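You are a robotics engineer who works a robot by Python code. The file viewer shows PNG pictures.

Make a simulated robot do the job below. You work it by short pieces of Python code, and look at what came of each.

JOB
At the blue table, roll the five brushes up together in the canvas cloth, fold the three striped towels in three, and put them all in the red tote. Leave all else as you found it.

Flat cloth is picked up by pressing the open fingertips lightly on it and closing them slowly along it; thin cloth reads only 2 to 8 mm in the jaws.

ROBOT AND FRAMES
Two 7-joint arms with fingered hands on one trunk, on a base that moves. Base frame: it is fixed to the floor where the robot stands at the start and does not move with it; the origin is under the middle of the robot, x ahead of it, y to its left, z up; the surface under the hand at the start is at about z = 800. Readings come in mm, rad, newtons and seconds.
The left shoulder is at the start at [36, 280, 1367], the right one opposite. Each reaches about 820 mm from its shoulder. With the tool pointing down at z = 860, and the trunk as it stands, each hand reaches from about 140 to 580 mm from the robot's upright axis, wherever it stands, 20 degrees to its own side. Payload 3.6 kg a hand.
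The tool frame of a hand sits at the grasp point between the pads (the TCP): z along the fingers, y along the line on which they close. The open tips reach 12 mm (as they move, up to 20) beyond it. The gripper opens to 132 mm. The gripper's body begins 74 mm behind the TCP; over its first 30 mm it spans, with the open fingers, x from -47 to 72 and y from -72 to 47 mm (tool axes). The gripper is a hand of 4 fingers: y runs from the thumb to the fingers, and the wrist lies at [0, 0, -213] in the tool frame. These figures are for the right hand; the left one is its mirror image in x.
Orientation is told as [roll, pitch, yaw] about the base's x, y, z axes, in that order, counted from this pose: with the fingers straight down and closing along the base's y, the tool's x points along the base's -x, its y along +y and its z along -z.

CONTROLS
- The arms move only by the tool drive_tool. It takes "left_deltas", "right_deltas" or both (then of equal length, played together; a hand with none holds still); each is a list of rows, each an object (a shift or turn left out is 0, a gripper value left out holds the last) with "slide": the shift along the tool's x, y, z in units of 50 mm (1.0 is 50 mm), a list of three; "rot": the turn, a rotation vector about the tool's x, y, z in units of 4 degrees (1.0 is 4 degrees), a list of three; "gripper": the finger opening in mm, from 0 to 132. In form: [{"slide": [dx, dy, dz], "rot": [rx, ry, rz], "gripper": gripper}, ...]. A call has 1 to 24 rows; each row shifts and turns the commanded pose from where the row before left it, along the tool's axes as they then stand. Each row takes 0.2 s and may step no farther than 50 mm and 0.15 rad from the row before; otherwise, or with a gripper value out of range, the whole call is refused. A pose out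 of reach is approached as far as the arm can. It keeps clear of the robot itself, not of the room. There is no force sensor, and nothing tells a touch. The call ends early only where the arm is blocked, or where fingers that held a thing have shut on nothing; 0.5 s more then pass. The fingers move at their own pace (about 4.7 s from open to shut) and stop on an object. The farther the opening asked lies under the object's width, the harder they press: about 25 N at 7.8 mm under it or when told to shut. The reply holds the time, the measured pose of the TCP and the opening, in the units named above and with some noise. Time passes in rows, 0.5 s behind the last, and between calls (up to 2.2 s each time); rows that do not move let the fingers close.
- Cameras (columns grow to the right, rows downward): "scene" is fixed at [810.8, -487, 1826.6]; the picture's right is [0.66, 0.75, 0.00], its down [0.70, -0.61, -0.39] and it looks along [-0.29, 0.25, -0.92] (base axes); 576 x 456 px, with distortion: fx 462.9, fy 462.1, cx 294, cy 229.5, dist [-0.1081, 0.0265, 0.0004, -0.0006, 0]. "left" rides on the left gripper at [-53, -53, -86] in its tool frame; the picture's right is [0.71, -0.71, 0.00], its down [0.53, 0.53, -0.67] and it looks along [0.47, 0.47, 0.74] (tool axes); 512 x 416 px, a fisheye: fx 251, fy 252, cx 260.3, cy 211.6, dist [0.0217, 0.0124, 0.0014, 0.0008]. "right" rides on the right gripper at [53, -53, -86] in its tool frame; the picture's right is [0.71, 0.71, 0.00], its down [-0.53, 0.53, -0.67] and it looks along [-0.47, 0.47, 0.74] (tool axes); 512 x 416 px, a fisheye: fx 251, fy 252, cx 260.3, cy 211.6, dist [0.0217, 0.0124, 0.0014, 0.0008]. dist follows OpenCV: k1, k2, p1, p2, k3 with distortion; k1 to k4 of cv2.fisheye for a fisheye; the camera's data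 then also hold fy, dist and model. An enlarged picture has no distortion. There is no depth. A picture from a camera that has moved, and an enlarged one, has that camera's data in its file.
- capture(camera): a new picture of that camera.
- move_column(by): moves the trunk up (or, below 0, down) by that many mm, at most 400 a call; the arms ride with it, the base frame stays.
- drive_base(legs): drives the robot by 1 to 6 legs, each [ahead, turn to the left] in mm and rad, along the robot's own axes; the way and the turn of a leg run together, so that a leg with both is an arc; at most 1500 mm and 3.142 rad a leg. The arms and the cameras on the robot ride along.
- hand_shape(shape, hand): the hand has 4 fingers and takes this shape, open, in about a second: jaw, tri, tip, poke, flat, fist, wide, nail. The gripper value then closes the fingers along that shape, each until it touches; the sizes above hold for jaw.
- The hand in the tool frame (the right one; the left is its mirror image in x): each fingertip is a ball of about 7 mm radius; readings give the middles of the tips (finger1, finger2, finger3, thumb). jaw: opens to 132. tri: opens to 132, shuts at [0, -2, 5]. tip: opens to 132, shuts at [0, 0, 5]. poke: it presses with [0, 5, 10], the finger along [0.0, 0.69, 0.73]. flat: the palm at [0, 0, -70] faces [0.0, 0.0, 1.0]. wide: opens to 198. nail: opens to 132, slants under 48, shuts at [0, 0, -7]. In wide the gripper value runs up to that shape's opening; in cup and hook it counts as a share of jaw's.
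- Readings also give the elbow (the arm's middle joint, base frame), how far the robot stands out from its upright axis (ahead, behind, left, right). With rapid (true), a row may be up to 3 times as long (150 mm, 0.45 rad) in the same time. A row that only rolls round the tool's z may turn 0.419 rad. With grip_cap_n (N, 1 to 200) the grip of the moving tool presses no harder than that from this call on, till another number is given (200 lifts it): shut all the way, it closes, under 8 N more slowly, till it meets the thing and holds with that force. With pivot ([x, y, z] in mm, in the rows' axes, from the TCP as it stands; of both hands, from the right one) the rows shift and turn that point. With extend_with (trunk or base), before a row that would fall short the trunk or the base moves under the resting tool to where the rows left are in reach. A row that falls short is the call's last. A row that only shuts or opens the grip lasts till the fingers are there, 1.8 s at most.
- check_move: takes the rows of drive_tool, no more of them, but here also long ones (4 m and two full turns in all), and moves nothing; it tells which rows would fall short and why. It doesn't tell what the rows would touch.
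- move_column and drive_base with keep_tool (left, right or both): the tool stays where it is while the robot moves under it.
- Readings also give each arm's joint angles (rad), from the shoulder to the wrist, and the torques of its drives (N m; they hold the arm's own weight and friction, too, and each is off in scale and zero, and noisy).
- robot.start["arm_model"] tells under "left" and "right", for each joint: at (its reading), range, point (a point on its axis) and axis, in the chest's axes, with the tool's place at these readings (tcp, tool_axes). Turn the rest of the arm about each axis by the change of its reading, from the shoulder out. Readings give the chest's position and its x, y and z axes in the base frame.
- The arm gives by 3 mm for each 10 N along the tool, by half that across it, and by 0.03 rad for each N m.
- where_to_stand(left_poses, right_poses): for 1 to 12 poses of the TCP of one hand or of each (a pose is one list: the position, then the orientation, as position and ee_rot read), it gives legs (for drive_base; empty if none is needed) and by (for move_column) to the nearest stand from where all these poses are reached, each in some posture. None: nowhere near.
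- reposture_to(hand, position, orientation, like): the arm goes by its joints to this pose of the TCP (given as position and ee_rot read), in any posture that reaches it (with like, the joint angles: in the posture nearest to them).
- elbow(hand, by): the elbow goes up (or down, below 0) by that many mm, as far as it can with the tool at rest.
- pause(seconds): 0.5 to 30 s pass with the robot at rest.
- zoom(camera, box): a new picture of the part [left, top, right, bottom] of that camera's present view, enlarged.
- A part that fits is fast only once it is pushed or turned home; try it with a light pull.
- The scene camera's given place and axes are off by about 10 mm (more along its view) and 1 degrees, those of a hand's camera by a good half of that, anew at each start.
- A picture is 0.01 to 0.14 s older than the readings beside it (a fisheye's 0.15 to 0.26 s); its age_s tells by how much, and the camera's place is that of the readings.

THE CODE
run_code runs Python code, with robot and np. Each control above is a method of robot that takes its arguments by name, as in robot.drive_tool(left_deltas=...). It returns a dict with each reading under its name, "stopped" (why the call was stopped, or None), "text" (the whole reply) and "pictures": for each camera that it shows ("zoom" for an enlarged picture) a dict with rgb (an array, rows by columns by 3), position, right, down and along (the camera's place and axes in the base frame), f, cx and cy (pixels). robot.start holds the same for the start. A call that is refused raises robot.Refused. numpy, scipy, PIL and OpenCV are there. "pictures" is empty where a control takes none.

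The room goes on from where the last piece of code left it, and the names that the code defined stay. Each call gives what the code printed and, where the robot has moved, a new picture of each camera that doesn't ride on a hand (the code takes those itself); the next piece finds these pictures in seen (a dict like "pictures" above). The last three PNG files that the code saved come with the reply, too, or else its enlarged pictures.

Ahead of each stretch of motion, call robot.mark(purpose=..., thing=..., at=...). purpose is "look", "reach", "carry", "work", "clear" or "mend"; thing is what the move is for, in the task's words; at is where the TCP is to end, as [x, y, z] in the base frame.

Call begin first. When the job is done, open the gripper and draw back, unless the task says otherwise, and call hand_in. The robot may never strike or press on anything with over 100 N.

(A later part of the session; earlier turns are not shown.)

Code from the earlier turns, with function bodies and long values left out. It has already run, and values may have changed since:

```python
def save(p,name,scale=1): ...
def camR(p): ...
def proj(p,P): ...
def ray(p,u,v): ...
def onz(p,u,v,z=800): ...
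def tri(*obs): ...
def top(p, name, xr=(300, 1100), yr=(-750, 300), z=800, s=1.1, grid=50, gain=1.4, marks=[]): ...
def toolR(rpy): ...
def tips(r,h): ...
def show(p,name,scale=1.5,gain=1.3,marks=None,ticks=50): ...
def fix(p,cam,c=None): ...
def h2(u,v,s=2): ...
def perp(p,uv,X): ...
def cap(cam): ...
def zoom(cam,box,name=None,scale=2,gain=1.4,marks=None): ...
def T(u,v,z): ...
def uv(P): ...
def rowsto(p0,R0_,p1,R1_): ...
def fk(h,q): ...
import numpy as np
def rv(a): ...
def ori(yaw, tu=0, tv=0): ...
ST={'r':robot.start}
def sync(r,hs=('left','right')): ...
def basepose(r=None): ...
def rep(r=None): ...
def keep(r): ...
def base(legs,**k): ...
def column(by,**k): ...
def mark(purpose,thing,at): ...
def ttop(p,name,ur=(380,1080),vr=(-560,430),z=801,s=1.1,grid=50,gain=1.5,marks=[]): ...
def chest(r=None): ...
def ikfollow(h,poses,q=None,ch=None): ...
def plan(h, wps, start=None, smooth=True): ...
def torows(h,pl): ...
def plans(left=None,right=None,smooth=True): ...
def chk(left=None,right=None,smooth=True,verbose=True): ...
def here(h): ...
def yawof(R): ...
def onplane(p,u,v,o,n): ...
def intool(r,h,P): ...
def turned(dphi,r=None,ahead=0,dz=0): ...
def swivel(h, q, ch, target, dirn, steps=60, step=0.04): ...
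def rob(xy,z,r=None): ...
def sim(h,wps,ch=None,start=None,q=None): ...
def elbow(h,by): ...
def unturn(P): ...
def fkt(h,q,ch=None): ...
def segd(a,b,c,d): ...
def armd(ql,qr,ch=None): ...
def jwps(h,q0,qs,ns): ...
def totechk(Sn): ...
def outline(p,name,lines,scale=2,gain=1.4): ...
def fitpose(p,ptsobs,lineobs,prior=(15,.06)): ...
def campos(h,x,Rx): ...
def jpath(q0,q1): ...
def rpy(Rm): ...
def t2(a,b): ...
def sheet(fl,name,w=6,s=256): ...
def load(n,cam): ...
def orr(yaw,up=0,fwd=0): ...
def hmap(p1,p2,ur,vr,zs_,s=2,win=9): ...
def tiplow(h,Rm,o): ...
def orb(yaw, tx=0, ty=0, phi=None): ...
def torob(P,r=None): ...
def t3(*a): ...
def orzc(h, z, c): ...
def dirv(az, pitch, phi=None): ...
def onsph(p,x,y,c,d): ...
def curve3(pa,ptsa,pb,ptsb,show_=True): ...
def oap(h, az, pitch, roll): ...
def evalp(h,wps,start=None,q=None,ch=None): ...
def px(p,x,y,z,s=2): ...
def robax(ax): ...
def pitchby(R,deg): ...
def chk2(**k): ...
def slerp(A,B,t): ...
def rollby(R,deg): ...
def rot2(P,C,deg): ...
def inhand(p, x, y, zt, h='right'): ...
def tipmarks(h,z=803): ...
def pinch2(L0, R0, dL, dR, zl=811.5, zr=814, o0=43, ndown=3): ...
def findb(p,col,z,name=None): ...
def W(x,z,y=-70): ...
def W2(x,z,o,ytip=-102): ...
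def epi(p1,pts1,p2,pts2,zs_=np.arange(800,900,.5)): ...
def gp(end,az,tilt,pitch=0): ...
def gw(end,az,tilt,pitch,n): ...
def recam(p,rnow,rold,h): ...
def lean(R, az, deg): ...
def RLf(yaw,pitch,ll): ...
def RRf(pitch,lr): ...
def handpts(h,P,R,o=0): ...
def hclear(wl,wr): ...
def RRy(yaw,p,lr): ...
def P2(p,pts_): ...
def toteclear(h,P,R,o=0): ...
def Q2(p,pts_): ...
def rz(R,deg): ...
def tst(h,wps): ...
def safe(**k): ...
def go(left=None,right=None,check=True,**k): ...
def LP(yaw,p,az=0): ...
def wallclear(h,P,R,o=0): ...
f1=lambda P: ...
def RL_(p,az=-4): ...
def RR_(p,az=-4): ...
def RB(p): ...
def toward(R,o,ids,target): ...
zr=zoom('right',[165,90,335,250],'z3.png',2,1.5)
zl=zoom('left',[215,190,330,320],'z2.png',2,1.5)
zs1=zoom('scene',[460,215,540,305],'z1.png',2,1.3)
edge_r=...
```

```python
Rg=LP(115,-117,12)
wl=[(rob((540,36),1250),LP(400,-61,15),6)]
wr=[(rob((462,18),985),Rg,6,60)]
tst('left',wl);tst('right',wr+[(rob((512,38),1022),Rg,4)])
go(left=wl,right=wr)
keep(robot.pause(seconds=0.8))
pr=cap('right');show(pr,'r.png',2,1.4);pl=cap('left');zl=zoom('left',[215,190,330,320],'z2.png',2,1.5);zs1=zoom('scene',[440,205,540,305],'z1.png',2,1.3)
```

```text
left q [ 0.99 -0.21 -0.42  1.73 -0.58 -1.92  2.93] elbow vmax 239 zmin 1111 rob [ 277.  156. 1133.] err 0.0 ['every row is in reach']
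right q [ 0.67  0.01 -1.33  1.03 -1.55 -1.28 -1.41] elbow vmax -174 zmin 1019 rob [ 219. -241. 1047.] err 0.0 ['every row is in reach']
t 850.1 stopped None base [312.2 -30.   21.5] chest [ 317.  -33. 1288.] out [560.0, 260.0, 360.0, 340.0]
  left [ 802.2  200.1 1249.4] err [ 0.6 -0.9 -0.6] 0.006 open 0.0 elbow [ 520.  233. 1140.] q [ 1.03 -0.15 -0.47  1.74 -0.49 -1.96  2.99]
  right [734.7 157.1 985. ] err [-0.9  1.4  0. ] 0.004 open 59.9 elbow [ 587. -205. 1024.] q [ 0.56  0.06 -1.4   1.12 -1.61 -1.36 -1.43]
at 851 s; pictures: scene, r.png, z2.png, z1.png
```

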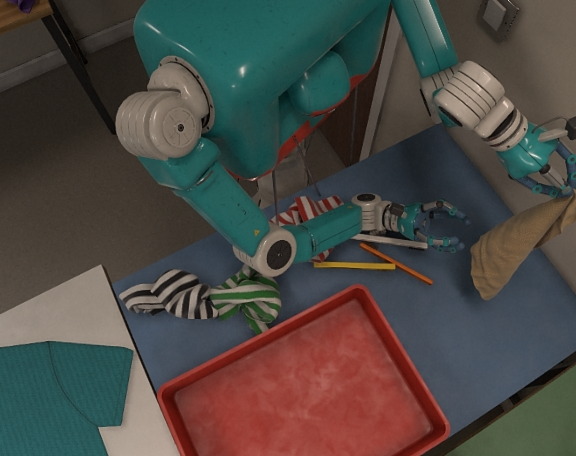

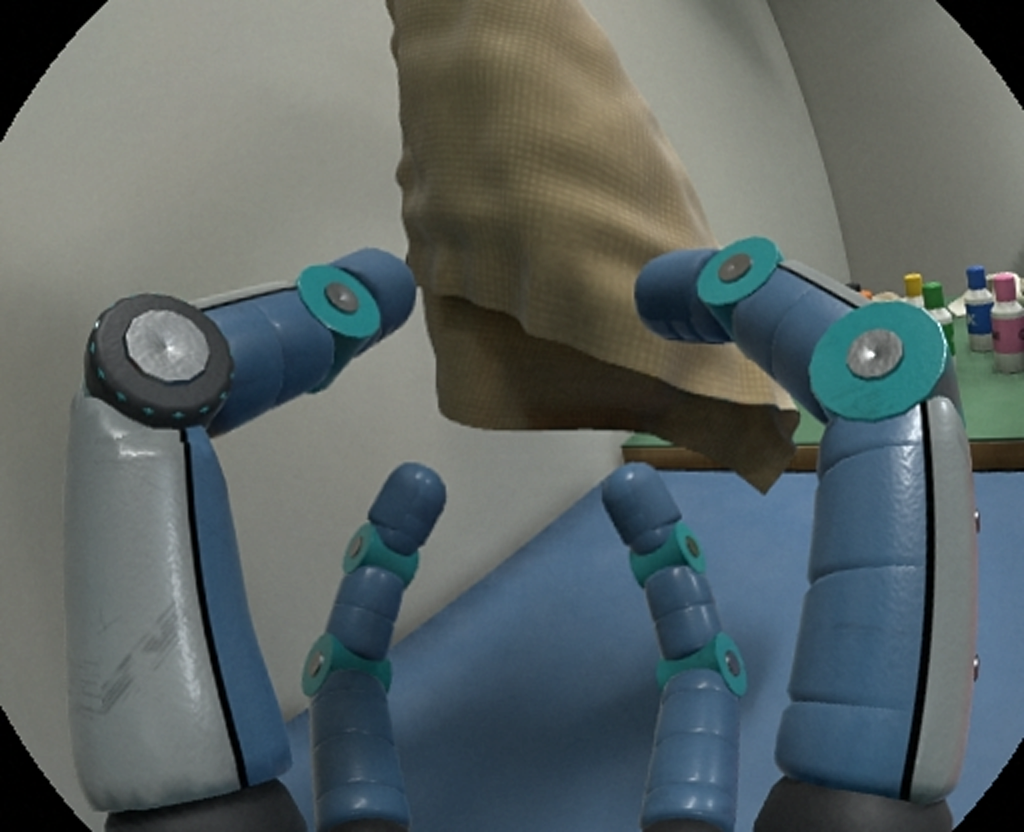

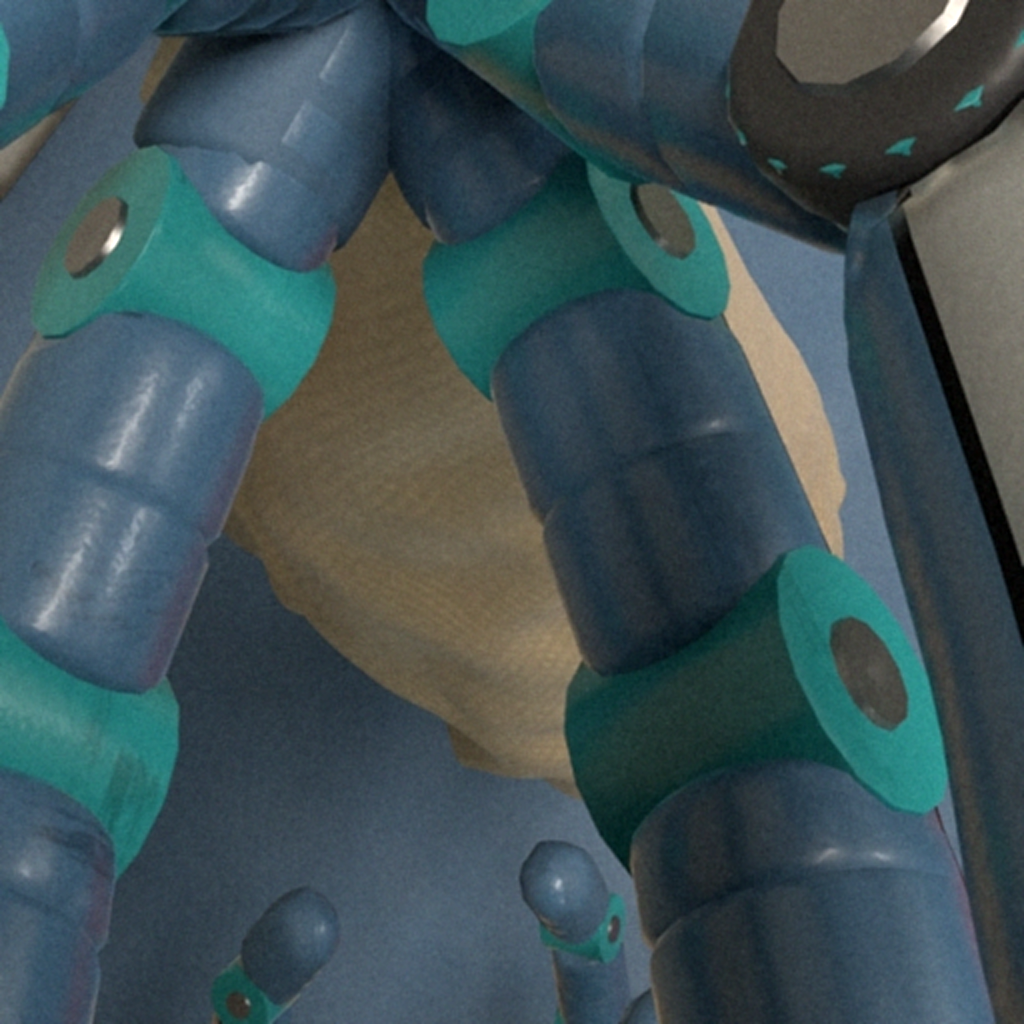

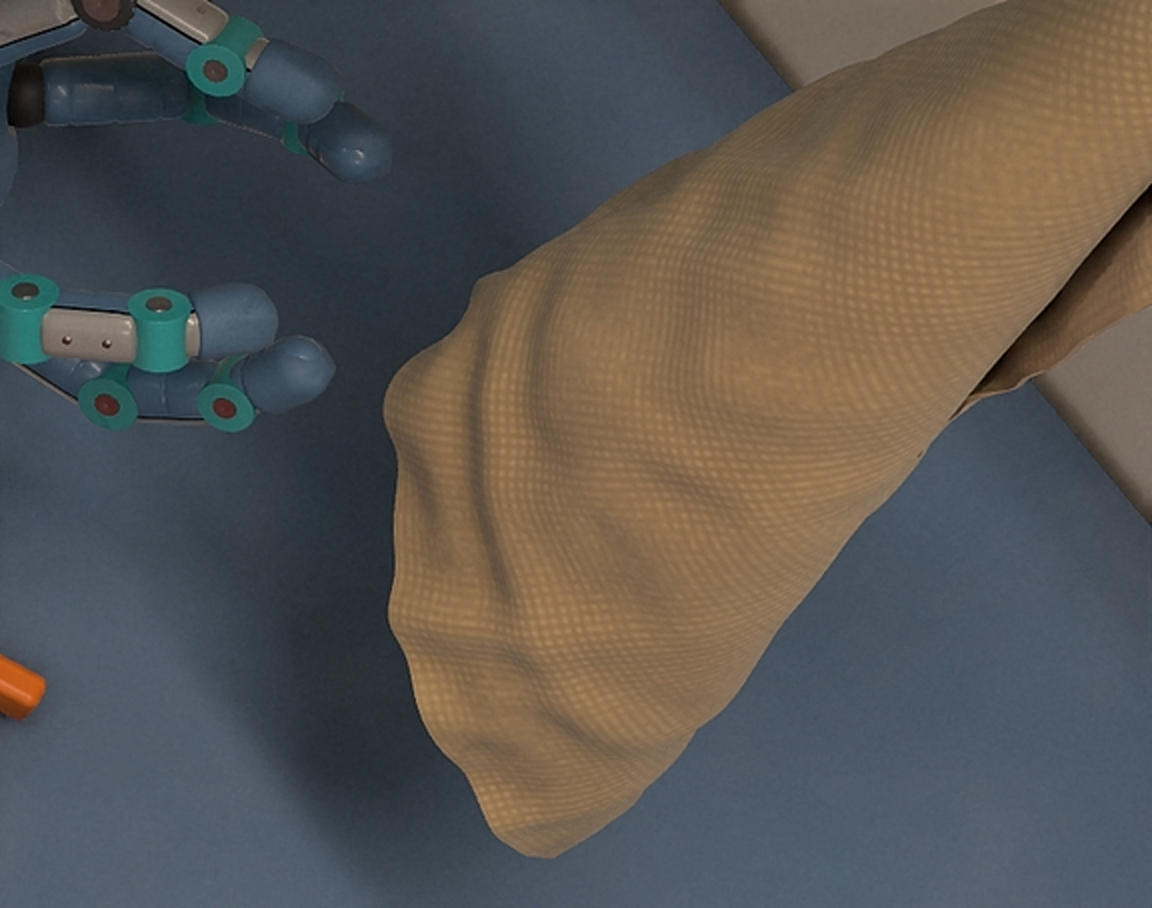

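```python
edge_r=[(424,290),(440,297),(465,297),(480,306),(515,318),(526,334),(560,345),(610,362),(680,388)]
Es=epi(pr,edge_r,zl,[(170,420),(220,535),(262,560),(283,602),(350,660),(445,722),(463,765),(560,790),(700,760)],np.arange(960,1070,.25))
print('scene');_=epi(pr,edge_r[3:],zs1,[(540,250),(482,278),(462,325),(410,360),(385,405),(398,460),(388,610),(420,710)],np.arange(960,1070,.25))
print([np.round(torob(t)).tolist() for t in tips(ST['r'],'right')])
```

```text
[ 523.   68. 1022.] 5.1
[ 520.   61. 1017.] 5.7
[ 511.   48. 1014.] 14.0
[ 499.   39. 1010.] 38.9
[ 507.   33. 1004.] 13.7
[ 502.   30. 1000.] 4.8
[504.  22. 994.] 2.7
[505.  11. 986.] 2.1
[512.  -5. 974.] 1.9
scene
[ 499.   39. 1010.] 28.6
[ 500.   31. 1004.] 5.0
[ 502.   30. 1000.] 1.9
[504.  22. 994.] 0.2
[501.  10. 987.] 2.3
[513.  -5. 974.] 1.7
[[466.0, -13.0, 1001.0], [483.0, 9.0, 958.0], [466.0, 54.0, 974.0], [447.0, 33.0, 1017.0]]
at 851 s; pictures: none, as the robot has not moved
```

```python
Rg=LP(135,-123,8)
wr=[(rob((503,36),985),Rg,4,56),(rob((506,37),1018),Rg,3)]
tst('right',wr);print(wallclear('right',wr[0][0],Rg,56))
go(right=wr)
pr=cap('right');show(pr,'r.png',2,1.4);zs1=zoom('scene',[440,205,540,305],'z1.png',2,1.3);pl=cap('left');zl=zoom('left',[215,190,330,320],'z2.png',2,1.5)
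```

```text
right q [ 0.68 -0.1  -1.33  0.81 -1.64 -1.41 -1.67] elbow vmax -118 zmin 1030 rob [ 212. -208. 1048.] err 0.0 ["right hand would fall short: row 3, 4 (row 3: the arm would meet the robot's body; short by 9.0 mm and 0.087 rad; another posture of the arm reaches the last pose; with e"]
(177, 13)
Traceback (most recent call last):
  File "code352", line 4, in <module>
    go(right=wr)
    ~~^^^^^^^^^^
  File "code304", line 7, in go
    assert 'would fall short' not in t_,[l for l in t_.split('\n') if 'short' in l]
           ^^^^^^^^^^^^^^^^^^^^^^^^^^^^
AssertionError: ["right hand would fall short: row 3, 4 (row 3: the arm would meet the robot's body; short by 9.0 mm and 0.087 rad; another posture of the arm reaches the last pose; with extend_with the robot looks for a place from which the rows are in reach)"]
at 851 s; pictures: scene
```

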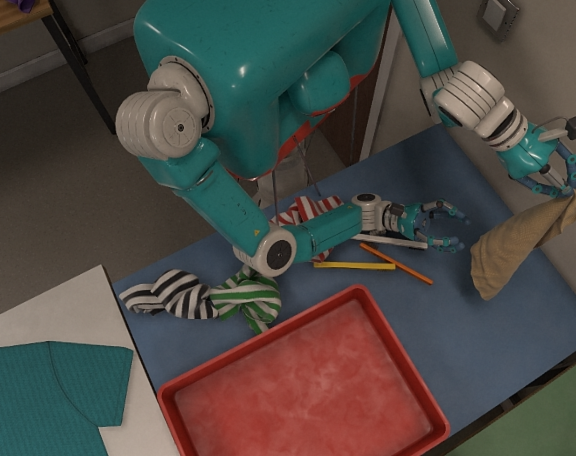

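```python
for az,p1,p2 in ((12,-114,-121),(14,-115,-123),(16,-117,-123),(10,-112,-119)):
    wr=[(rob((503,35),988),LP(133,p1,az),4,56),(rob((506,36),1018),LP(137,p2,az),3)]
    print(az,p1,p2);tst('right',wr)
```

```text
12 -114 -121
right q [ 0.67 -0.02 -1.35  0.94 -1.62 -1.35 -1.72] elbow vmax -166 zmin 1029 rob [ 217. -231. 1046.] err 0.0 ['every row is in reach']
14 -115 -123
right q [ 0.69 -0.03 -1.37  0.89 -1.65 -1.36 -1.65] elbow vmax -164 zmin 1029 rob [ 220. -230. 1048.] err 0.0 ['every row is in reach']
16 -117 -123
right q [ 0.69 -0.   -1.38  0.91 -1.66 -1.34 -1.63] elbow vmax -168 zmin 1030 rob [ 222. -236. 1049.] err 0.0 ['every row is in reach']
10 -112 -119
right q [ 0.66 -0.03 -1.33  0.97 -1.59 -1.34 -1.78] elbow vmax -167 zmin 1028 rob [ 214. -232. 1044.] err 0.0 ['every row is in reach']
at 851 s; pictures: scene
```

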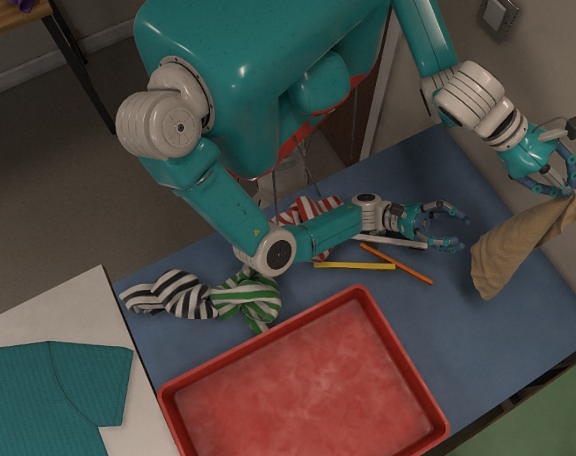

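```python
Rg=LP(137,-121,12)
wr=[(rob((506,35),986),LP(133,-114,12),4,56),(rob((509,36),1018),Rg,3)]
go(right=wr)
pr=cap('right');show(pr,'r.png',2,1.4);zs1=zoom('scene',[440,205,540,305],'z1.png',2,1.3);pl=cap('left');zl=zoom('left',[215,190,330,320],'z2.png',2,1.5)
```

```text
t 853.0 stopped None base [312.2 -30.   21.5] chest [ 317.  -33. 1288.] out [560.0, 260.0, 360.0, 350.0]
  left [ 802.2  199.8 1249.6] err [ 0.6 -1.2 -0.4] 0.008 open 0.0 elbow [ 520.  232. 1140.] q [ 1.03 -0.15 -0.47  1.74 -0.49 -1.96  2.99]
  right [ 772.2  191.2 1018.1] err [-0.6  1.5  0.1] 0.005 open 56.0 elbow [ 598. -164. 1047.] q [ 0.68 -0.03 -1.34  0.93 -1.62 -1.34 -1.72]
at 854 s; pictures: scene, r.png, z1.png, z2.png
```

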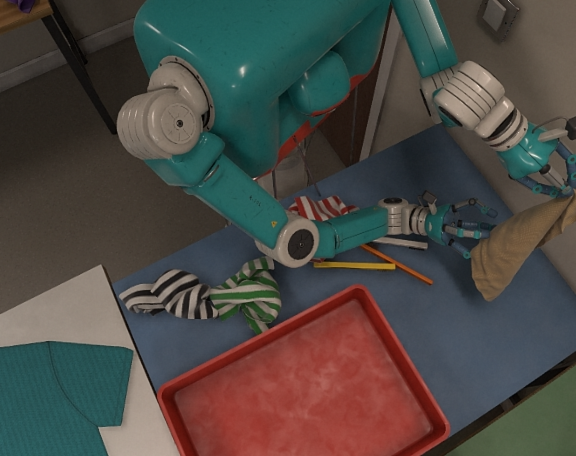

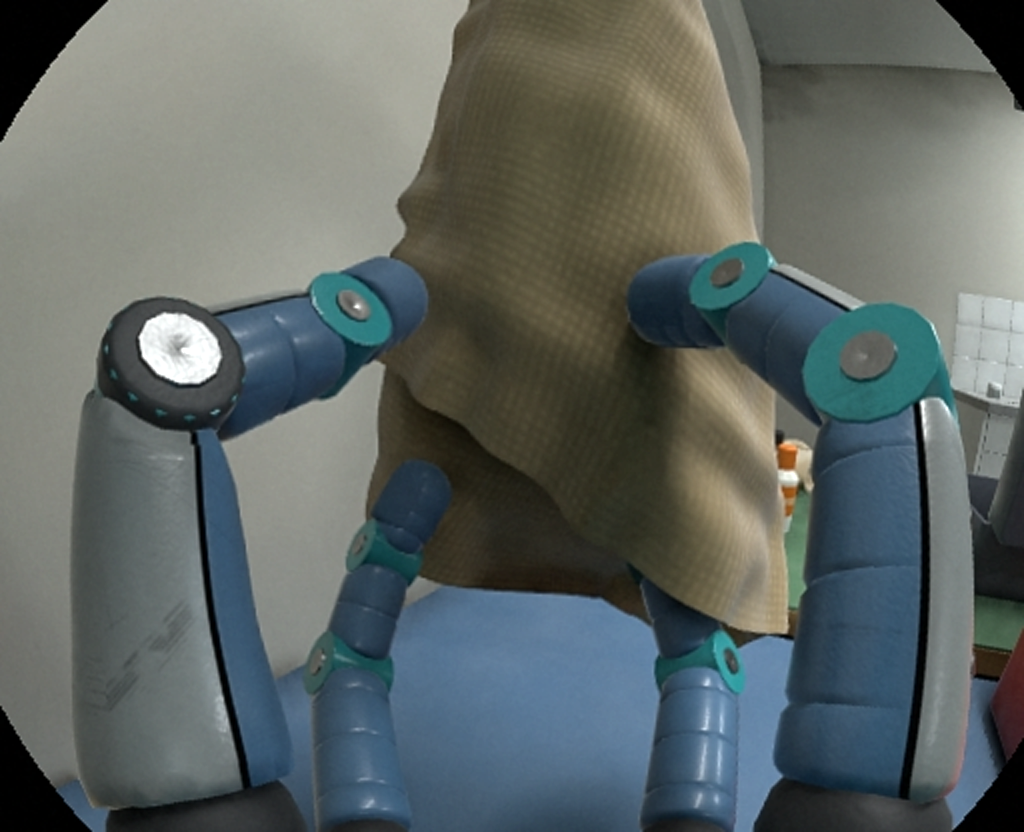

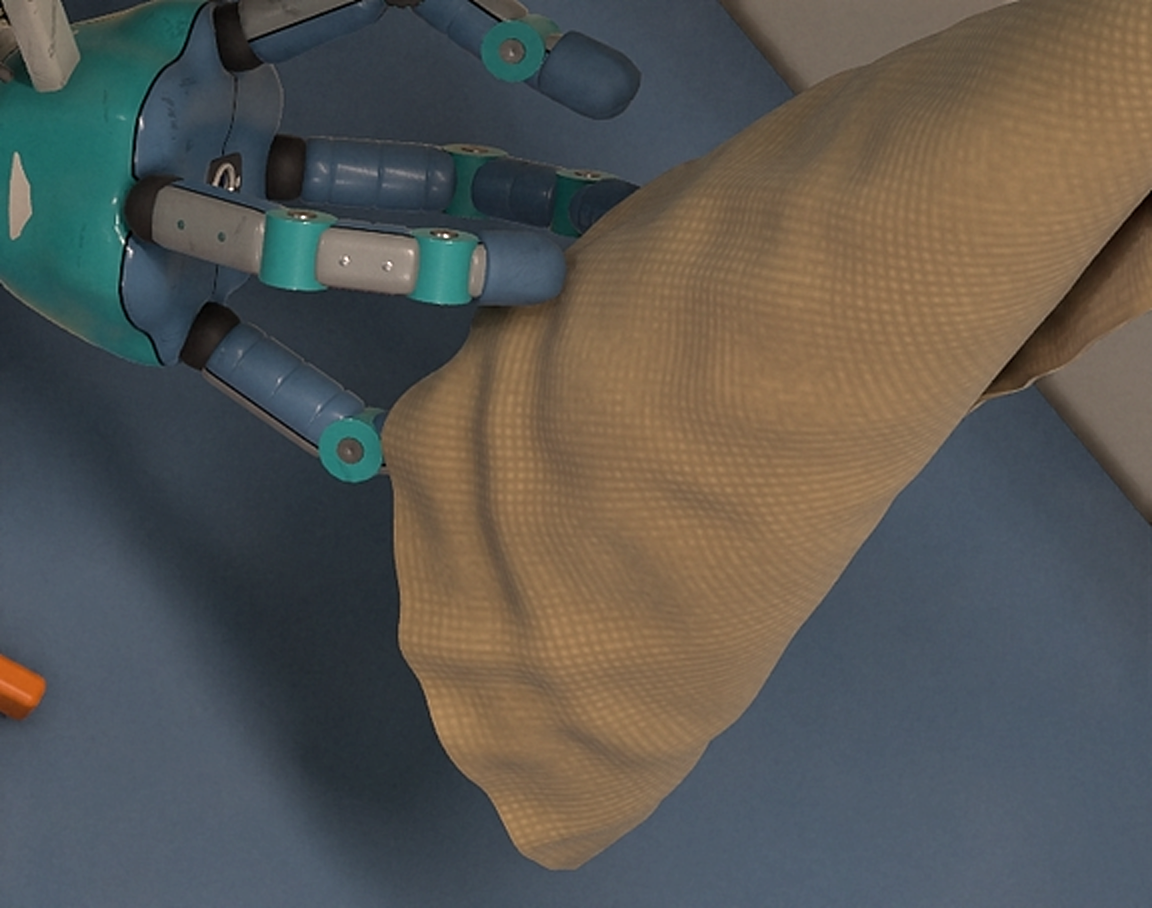

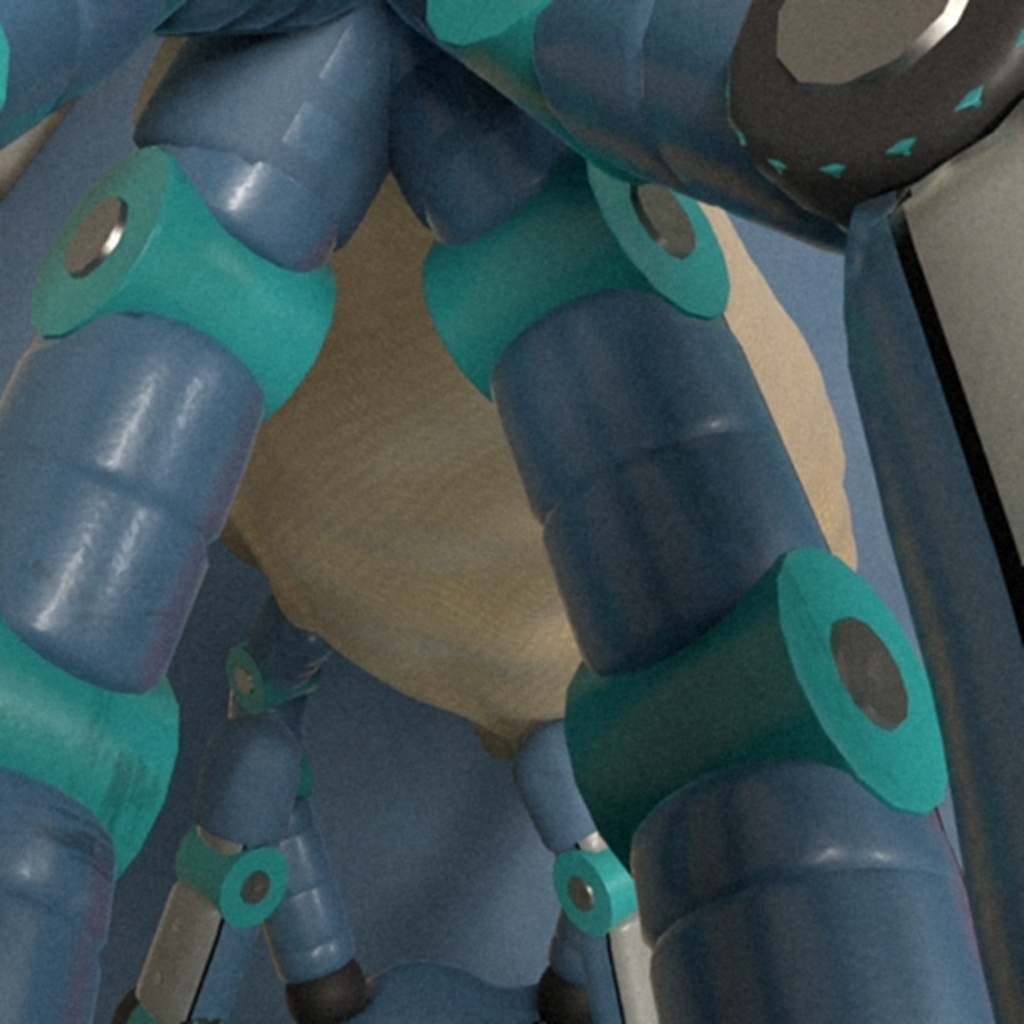

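```python
Rg=LP(140,-120,14)
wr=[(rob((527,48),1025),Rg,3)]
tst('right',wr)
go(right=wr)
pr=cap('right');show(pr,'r.png',2,1.4);pl=cap('left');zl=zoom('left',[215,190,330,320],'z2.png',2,1.5)
```

```text
right q [ 0.72 -0.05 -1.33  0.87 -1.6  -1.29 -1.72] elbow vmax -152 zmin 1050 rob [ 227. -221. 1056.] err 0.0 ['every row is in reach']
t 854.8 stopped None base [312.2 -30.   21.5] chest [ 317.  -33. 1288.] out [560.0, 260.0, 360.0, 350.0]
  left [ 802.2  199.9 1249.6] err [ 0.5 -1.1 -0.4] 0.008 open 0.0 elbow [ 520.  232. 1140.] q [ 1.03 -0.15 -0.47  1.74 -0.49 -1.96  2.99]
  right [ 784.8  208.7 1024.2] err [-0.4  1.2 -0.8] 0.010 open 56.0 elbow [ 603. -152. 1056.] q [ 0.72 -0.05 -1.33  0.88 -1.6  -1.28 -1.73]
at 856 s; pictures: scene, r.png, z2.png
```

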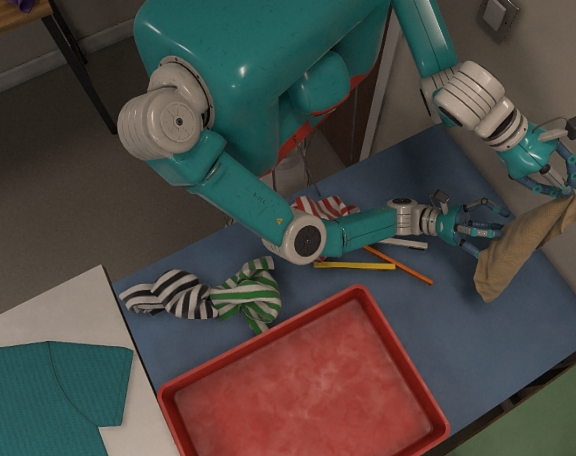

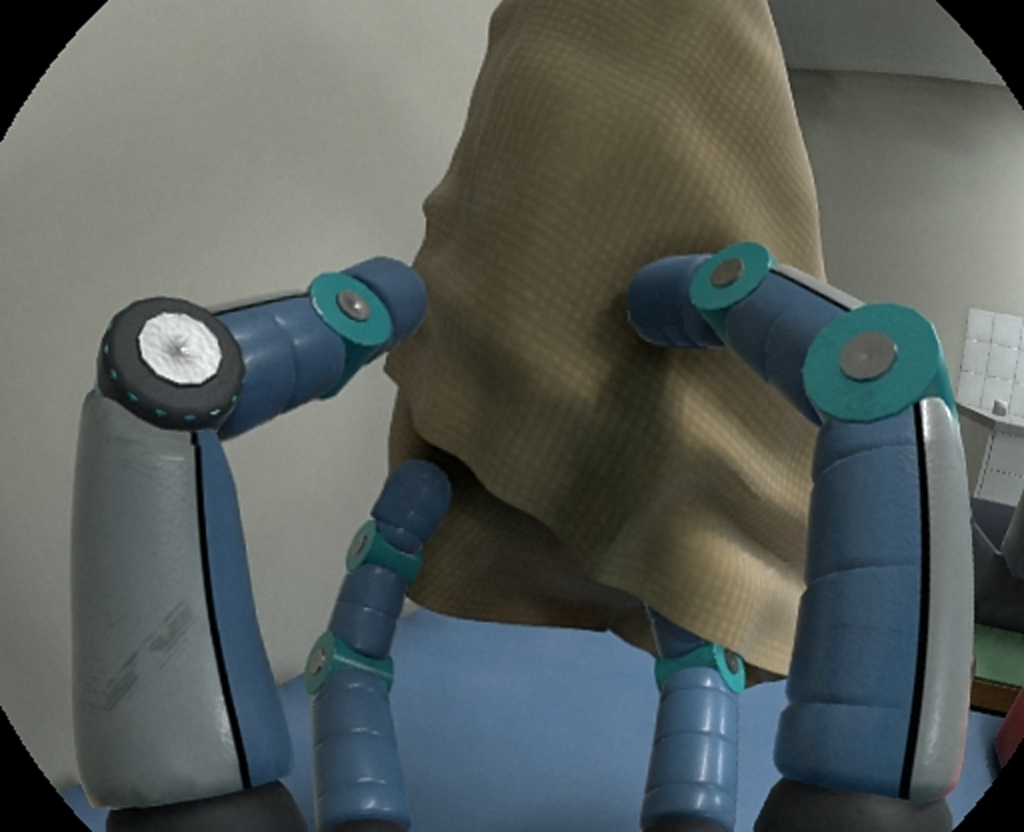

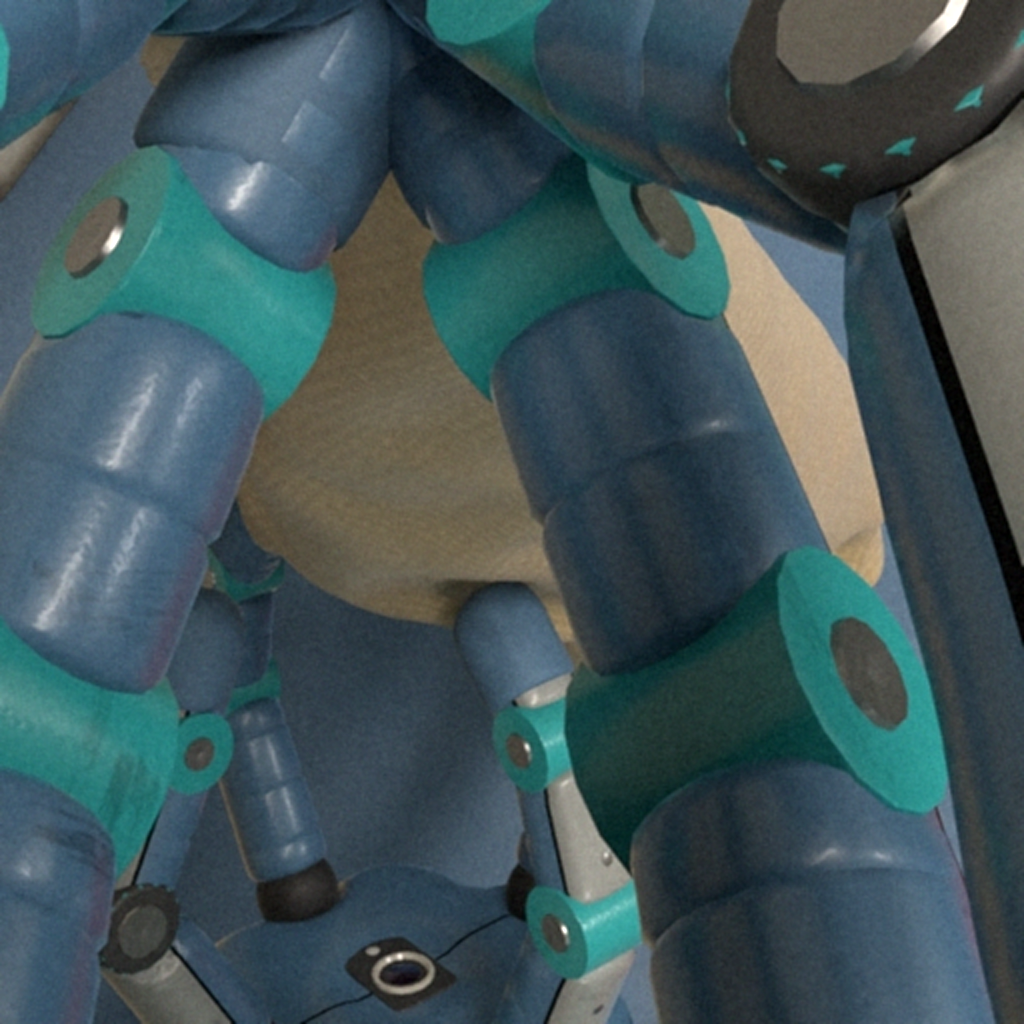

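```python
go(right=[(None,None,1,0),(None,None,2)],grip_cap_n=10)
print(ST['r']['right_fingertips'])
pr=cap('right');show(pr,'r.png',2,1.4);zs1=zoom('scene',[440,205,540,305],'z1.png',2,1.3)
```

```text
t 859.1 stopped None base [312.2 -30.   21.5] chest [ 317.  -33. 1288.] out [560.0, 260.0, 360.0, 350.0]
  left [ 802.1  199.9 1249.7] err [ 0.4 -1.1 -0.3] 0.008 open 0.0 elbow [ 520.  232. 1140.] q [ 1.03 -0.15 -0.47  1.74 -0.49 -1.96  2.99]
  right [ 784.5  208.5 1024.2] err [-0.6  1.1 -0.8] 0.010 open 0.0 elbow [ 603. -152. 1056.] q [ 0.72 -0.05 -1.33  0.88 -1.6  -1.28 -1.73]
[[10.4, 0.8, 7.0], [0.5, 4.8, 9.6], [-10.3, 0.1, 6.6], [0.0, -6.3, 6.7]]
at 859 s; pictures: scene, r.png, z1.png
```

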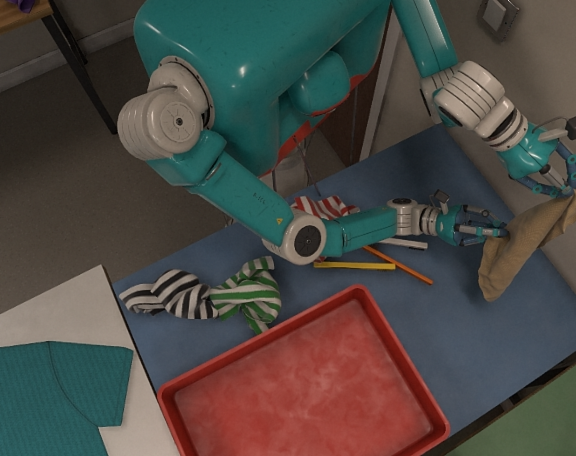

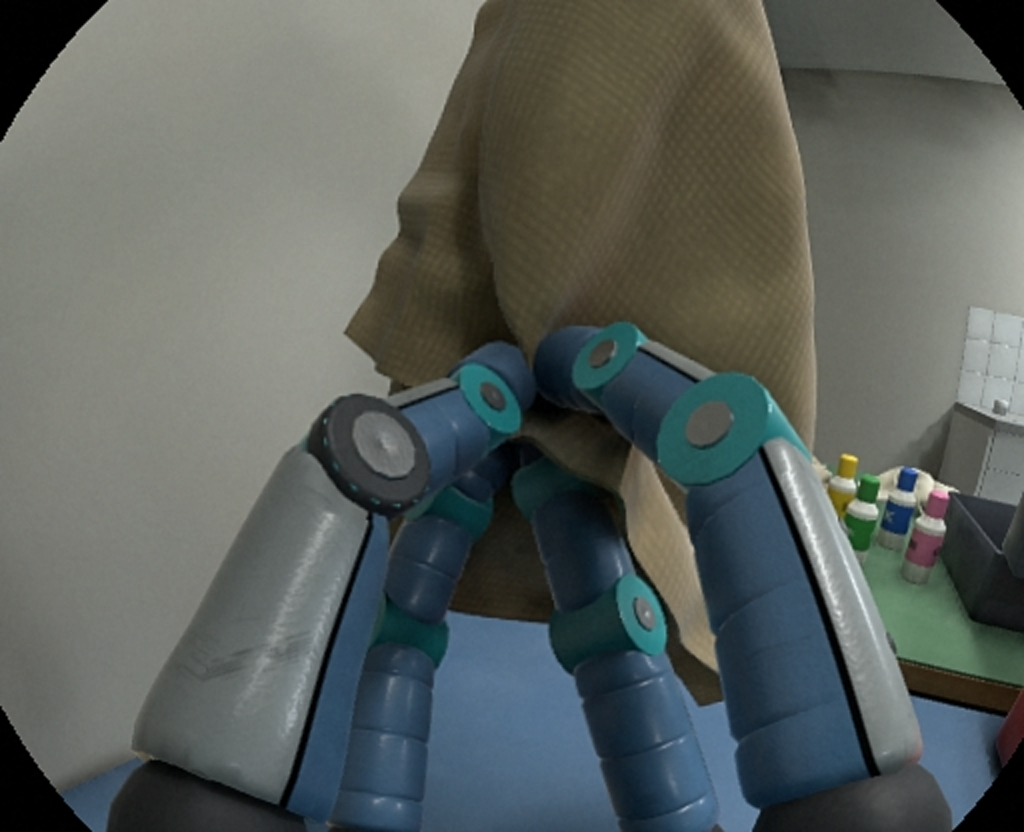

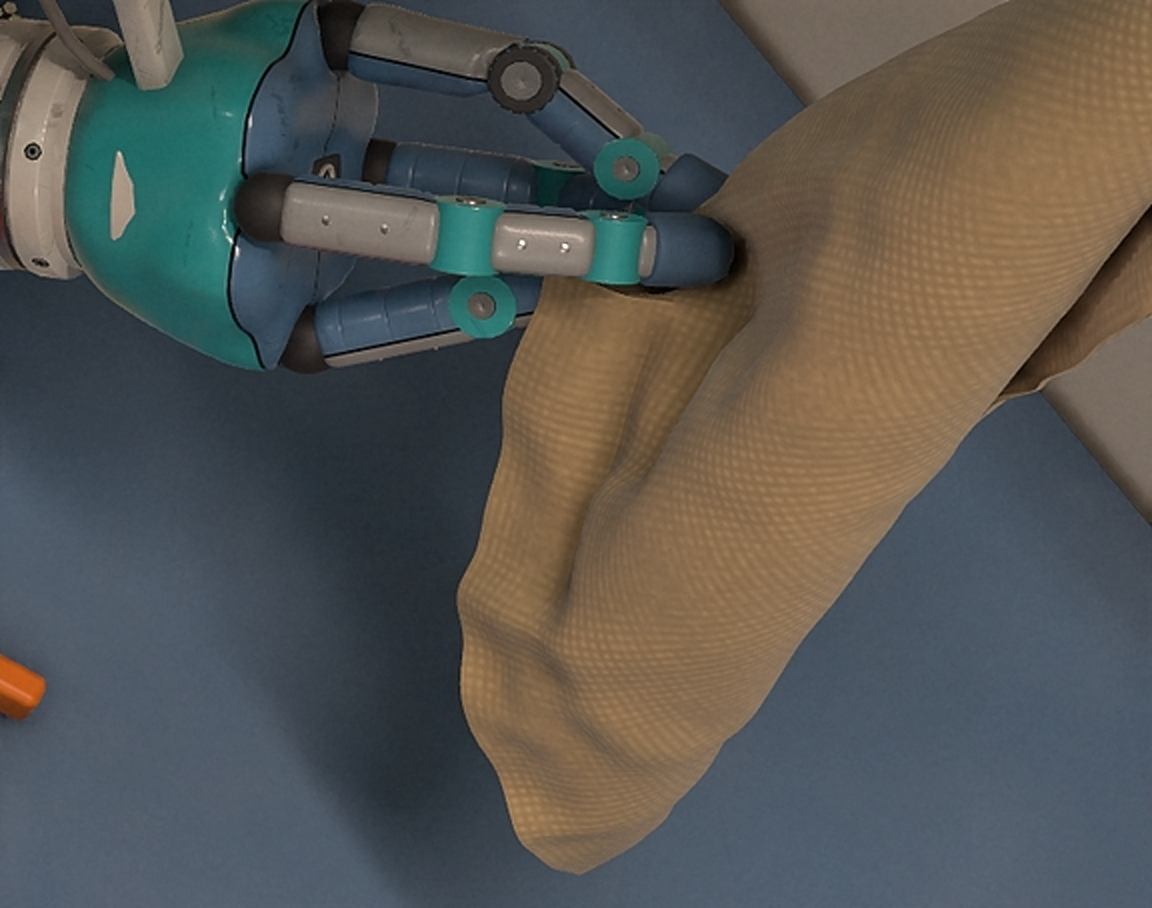

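```python
wl=[(rob((600,70),1200),LP(402,-52,4),6),(rob((670,100),1125),RL_(-42),7)]
wr=[(rob((590,-72),1062),LP(128,-92,32),6),(rob((660,-108),1078),LP(112,-65,52),7)]
tst('left',wl);tst('right',wr);print(hclear(wl,wr))
a=plan('left',wl);b=plan('right',wr);print([round(np.linalg.norm(x[0]-y[0])) for x,y in zip(a,b)])
for yw,p,az in ((135,-40,55),(135,-45,45),(140,-35,60)):
    R_=LP(yw,p,az);print(yw,p,az,[toteclear('right',rob((455,-98),z),R_,36) for z in (840,850,860)],wallclear('right',rob((455,-98),840),R_,36))
    Q,E,e=evalp('right',wr+[(rob((455,-98),850),R_,14)]);print(np.round(Q[-1],2),e)
```

```text
left q [ 0.99  0.01 -0.14  1.29  0.01 -1.51  2.71] elbow vmax 292 zmin 1125 rob [ 306.  226. 1138.] err 0.0 ['every row is in reach']
right q [ 1.34  0.78 -1.58  1.26 -0.27  0.17 -1.7 ] elbow vmax -199 zmin 1054 rob [ 322. -417. 1275.] err 0.0 ['every row is in reach']
[103, 146]
[211, 202, 197, 197, 198, 198, 198, 199, 201, 203, 206, 210, 213]
135 -40 55 [-11, -3, 1] (334, 15)
[ 1.42  0.55 -2.27  1.65 -0.39 -0.36 -1.74] 0.03733860916268415
135 -45 45 [-17, -10, -3] (332, 13)
[ 1.35  0.57 -2.21  1.7  -0.32 -0.57 -1.77] 0.05043837470270106
140 -35 60 [-3, 4, 9] (333, 16)
[ 1.51  0.48 -2.36  1.61 -0.46 -0.25 -1.71] 0.03307080798397671
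at 859 s; pictures: scene
```

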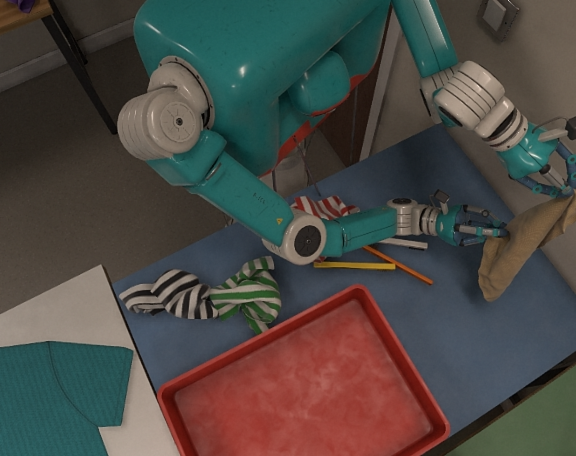

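```python
mark('carry','canvas cloth',rob((665,0),1100))
wl=[(rob((600,72),1200),LP(402,-52,4),6),(rob((668,108),1125),RL_(-42),7)]
wr=[(rob((590,-70),1062),LP(128,-90,32),6),(rob((660,-100),1078),LP(114,-60,52),7)]
go(left=wl,right=wr)
keep(robot.pause(seconds=0.5))
ps=cap('scene');pl=cap('left');pr=cap('right');show(ps,'s.png',2);show(pl,'l.png',2,1.3);show(pr,'r.png',2,1.2)
```

```text
t 862.3 stopped None base [312.2 -30.   21.5] chest [ 318.  -33. 1289.] out [690.0, 260.0, 350.0, 470.0]
  left [ 895.6  313.5 1124.6] err [ 1.1 -1.3 -0.4] 0.005 open 0.0 elbow [ 513.  271. 1132.] q [ 0.97 -0.07 -0.01  1.32 -0.09 -1.52  2.61]
  right [ 962.6  120.  1077. ] err [-0.5  1.6 -1. ] 0.006 open 0.0 elbow [ 767. -277. 1311.] q [ 1.49  0.74 -1.79  1.25 -0.07  0.16 -1.77]
at 863 s; pictures: scene, s.png, l.png, r.png
```

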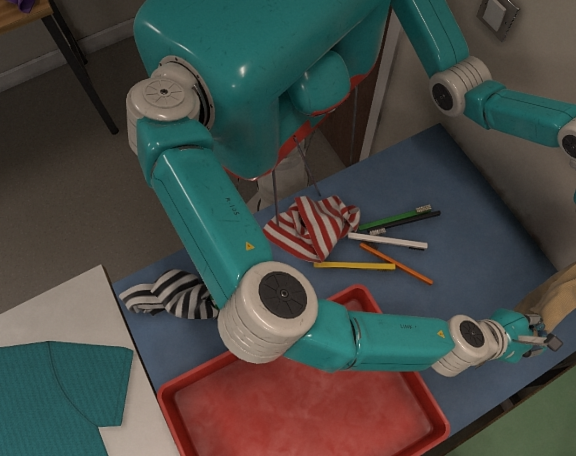

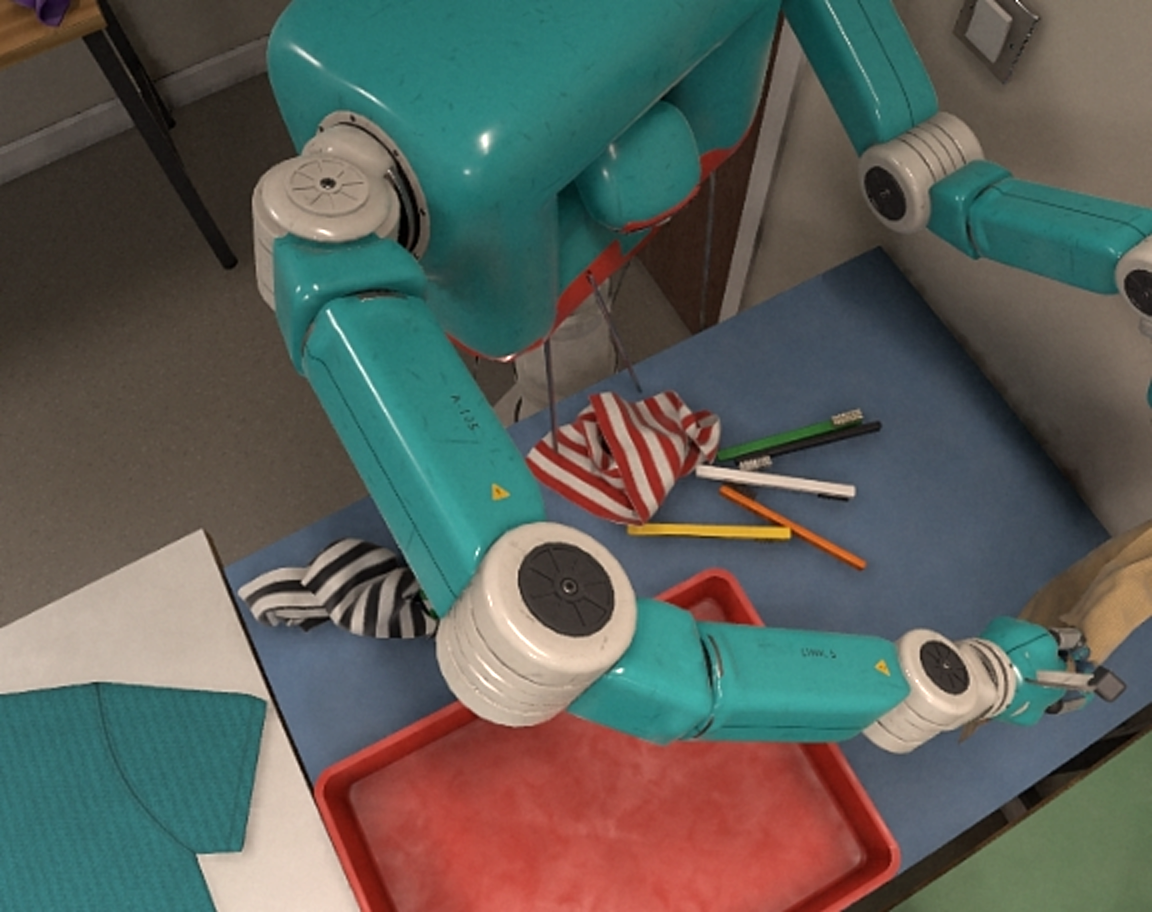

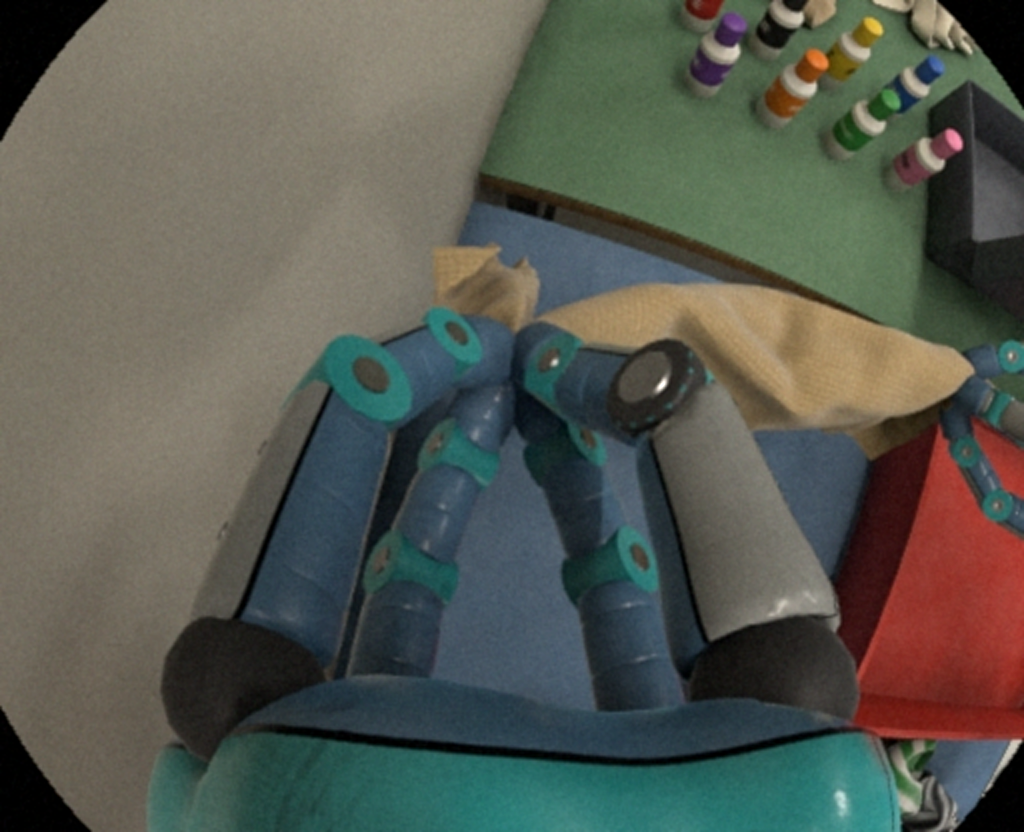

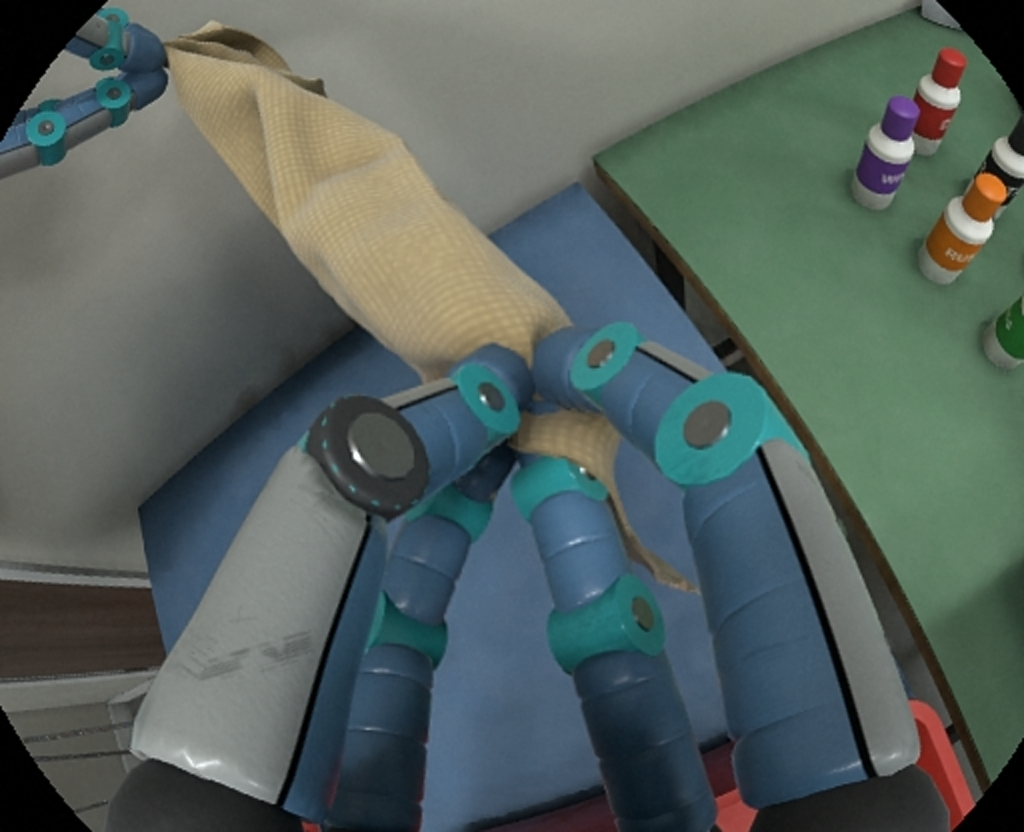

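```python
mark('carry','canvas cloth',rob((436,20),852))
Lp=[(660,1090,-42,2),(632,1060,-40,2),(577,1012,-37,2),(512,950,-33,3),(457,892,-29,3),(413,852,-25,3)]
wl=[];wr=[]
for k,(x,z,p,n) in enumerate(Lp):
    f=(k+1)/len(Lp);xr=688+(x-688)*.83;zr_=801+(z-801)*.83+(8*f*f if k>2 else 2)
    wl.append((rob((x,108+17*f),z),RL_(p,-3),n));wr.append((rob((xr,-101+17*f),zr_),LP(114+24*f,-60+30*f,52+4*f),n))
tst('left',wl);tst('right',wr);print(hclear(wl,wr),[toteclear('right',w[0],w[1],30) for w in wr])
a=plan('left',wl);b=plan('right',wr);print([round(np.linalg.norm(x[0]-y[0])) for x,y in zip(a,b)],np.round(torob(b[-1][0])))
```

```text
left q [ 0.03 -0.12 -0.36  1.82 -0.24 -1.47  2.64] elbow vmax 270 zmin 983 rob [ 58. 229. 983.] err 0.0 ['every row is in reach']
right q [ 1.6   0.37 -2.41  1.58 -0.13 -0.23 -1.79] elbow vmax -170 zmin 1296 rob [ 354. -289. 1296.] err 0.0 ['every row is in reach']
[138, 132, 126, 120, 116, 113] [154, 135, 101, 63, 38, 24]
[213, 214, 214, 213, 213, 213, 212, 212, 212, 212, 213, 213, 213, 214, 214] [460. -84. 851.]
at 864 s; pictures: scene
```

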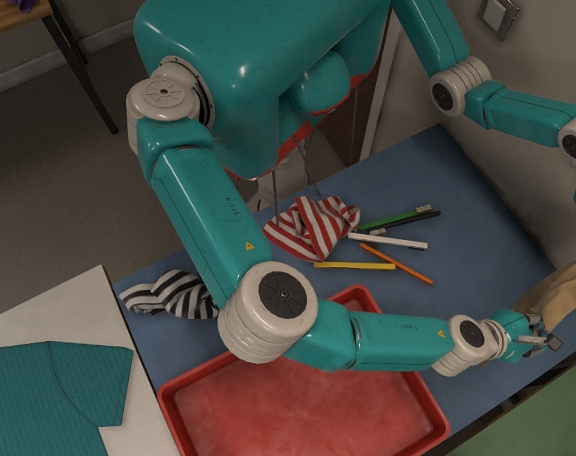

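```python
go(left=wl,right=wr)
pl=cap('left');pr=cap('right');zs1=zoom('scene',[340,170,576,400],'z1.png',2,1.2);show(pl,'l.png',2,1.3);show(pr,'r.png',2,1.2)
```

```text
t 868.7 stopped None base [312.2 -30.   21.5] chest [ 317.  -33. 1289.] out [490.0, 260.0, 340.0, 350.0]
  left [651.9 237.2 851.9] err [ 1.  -0.2 -0.1] 0.008 open 0.0 elbow [284. 217. 982.] q [ 0.05 -0.08 -0.4   1.83 -0.21 -1.49  2.68]
  right [769.3  61.2 851. ] err [-1.5  1.2 -0.3] 0.007 open 0.0 elbow [ 747. -167. 1299.] q [ 1.61  0.36 -2.42  1.58 -0.15 -0.23 -1.74]
at 869 s; pictures: scene, z1.png, l.png, r.png
```

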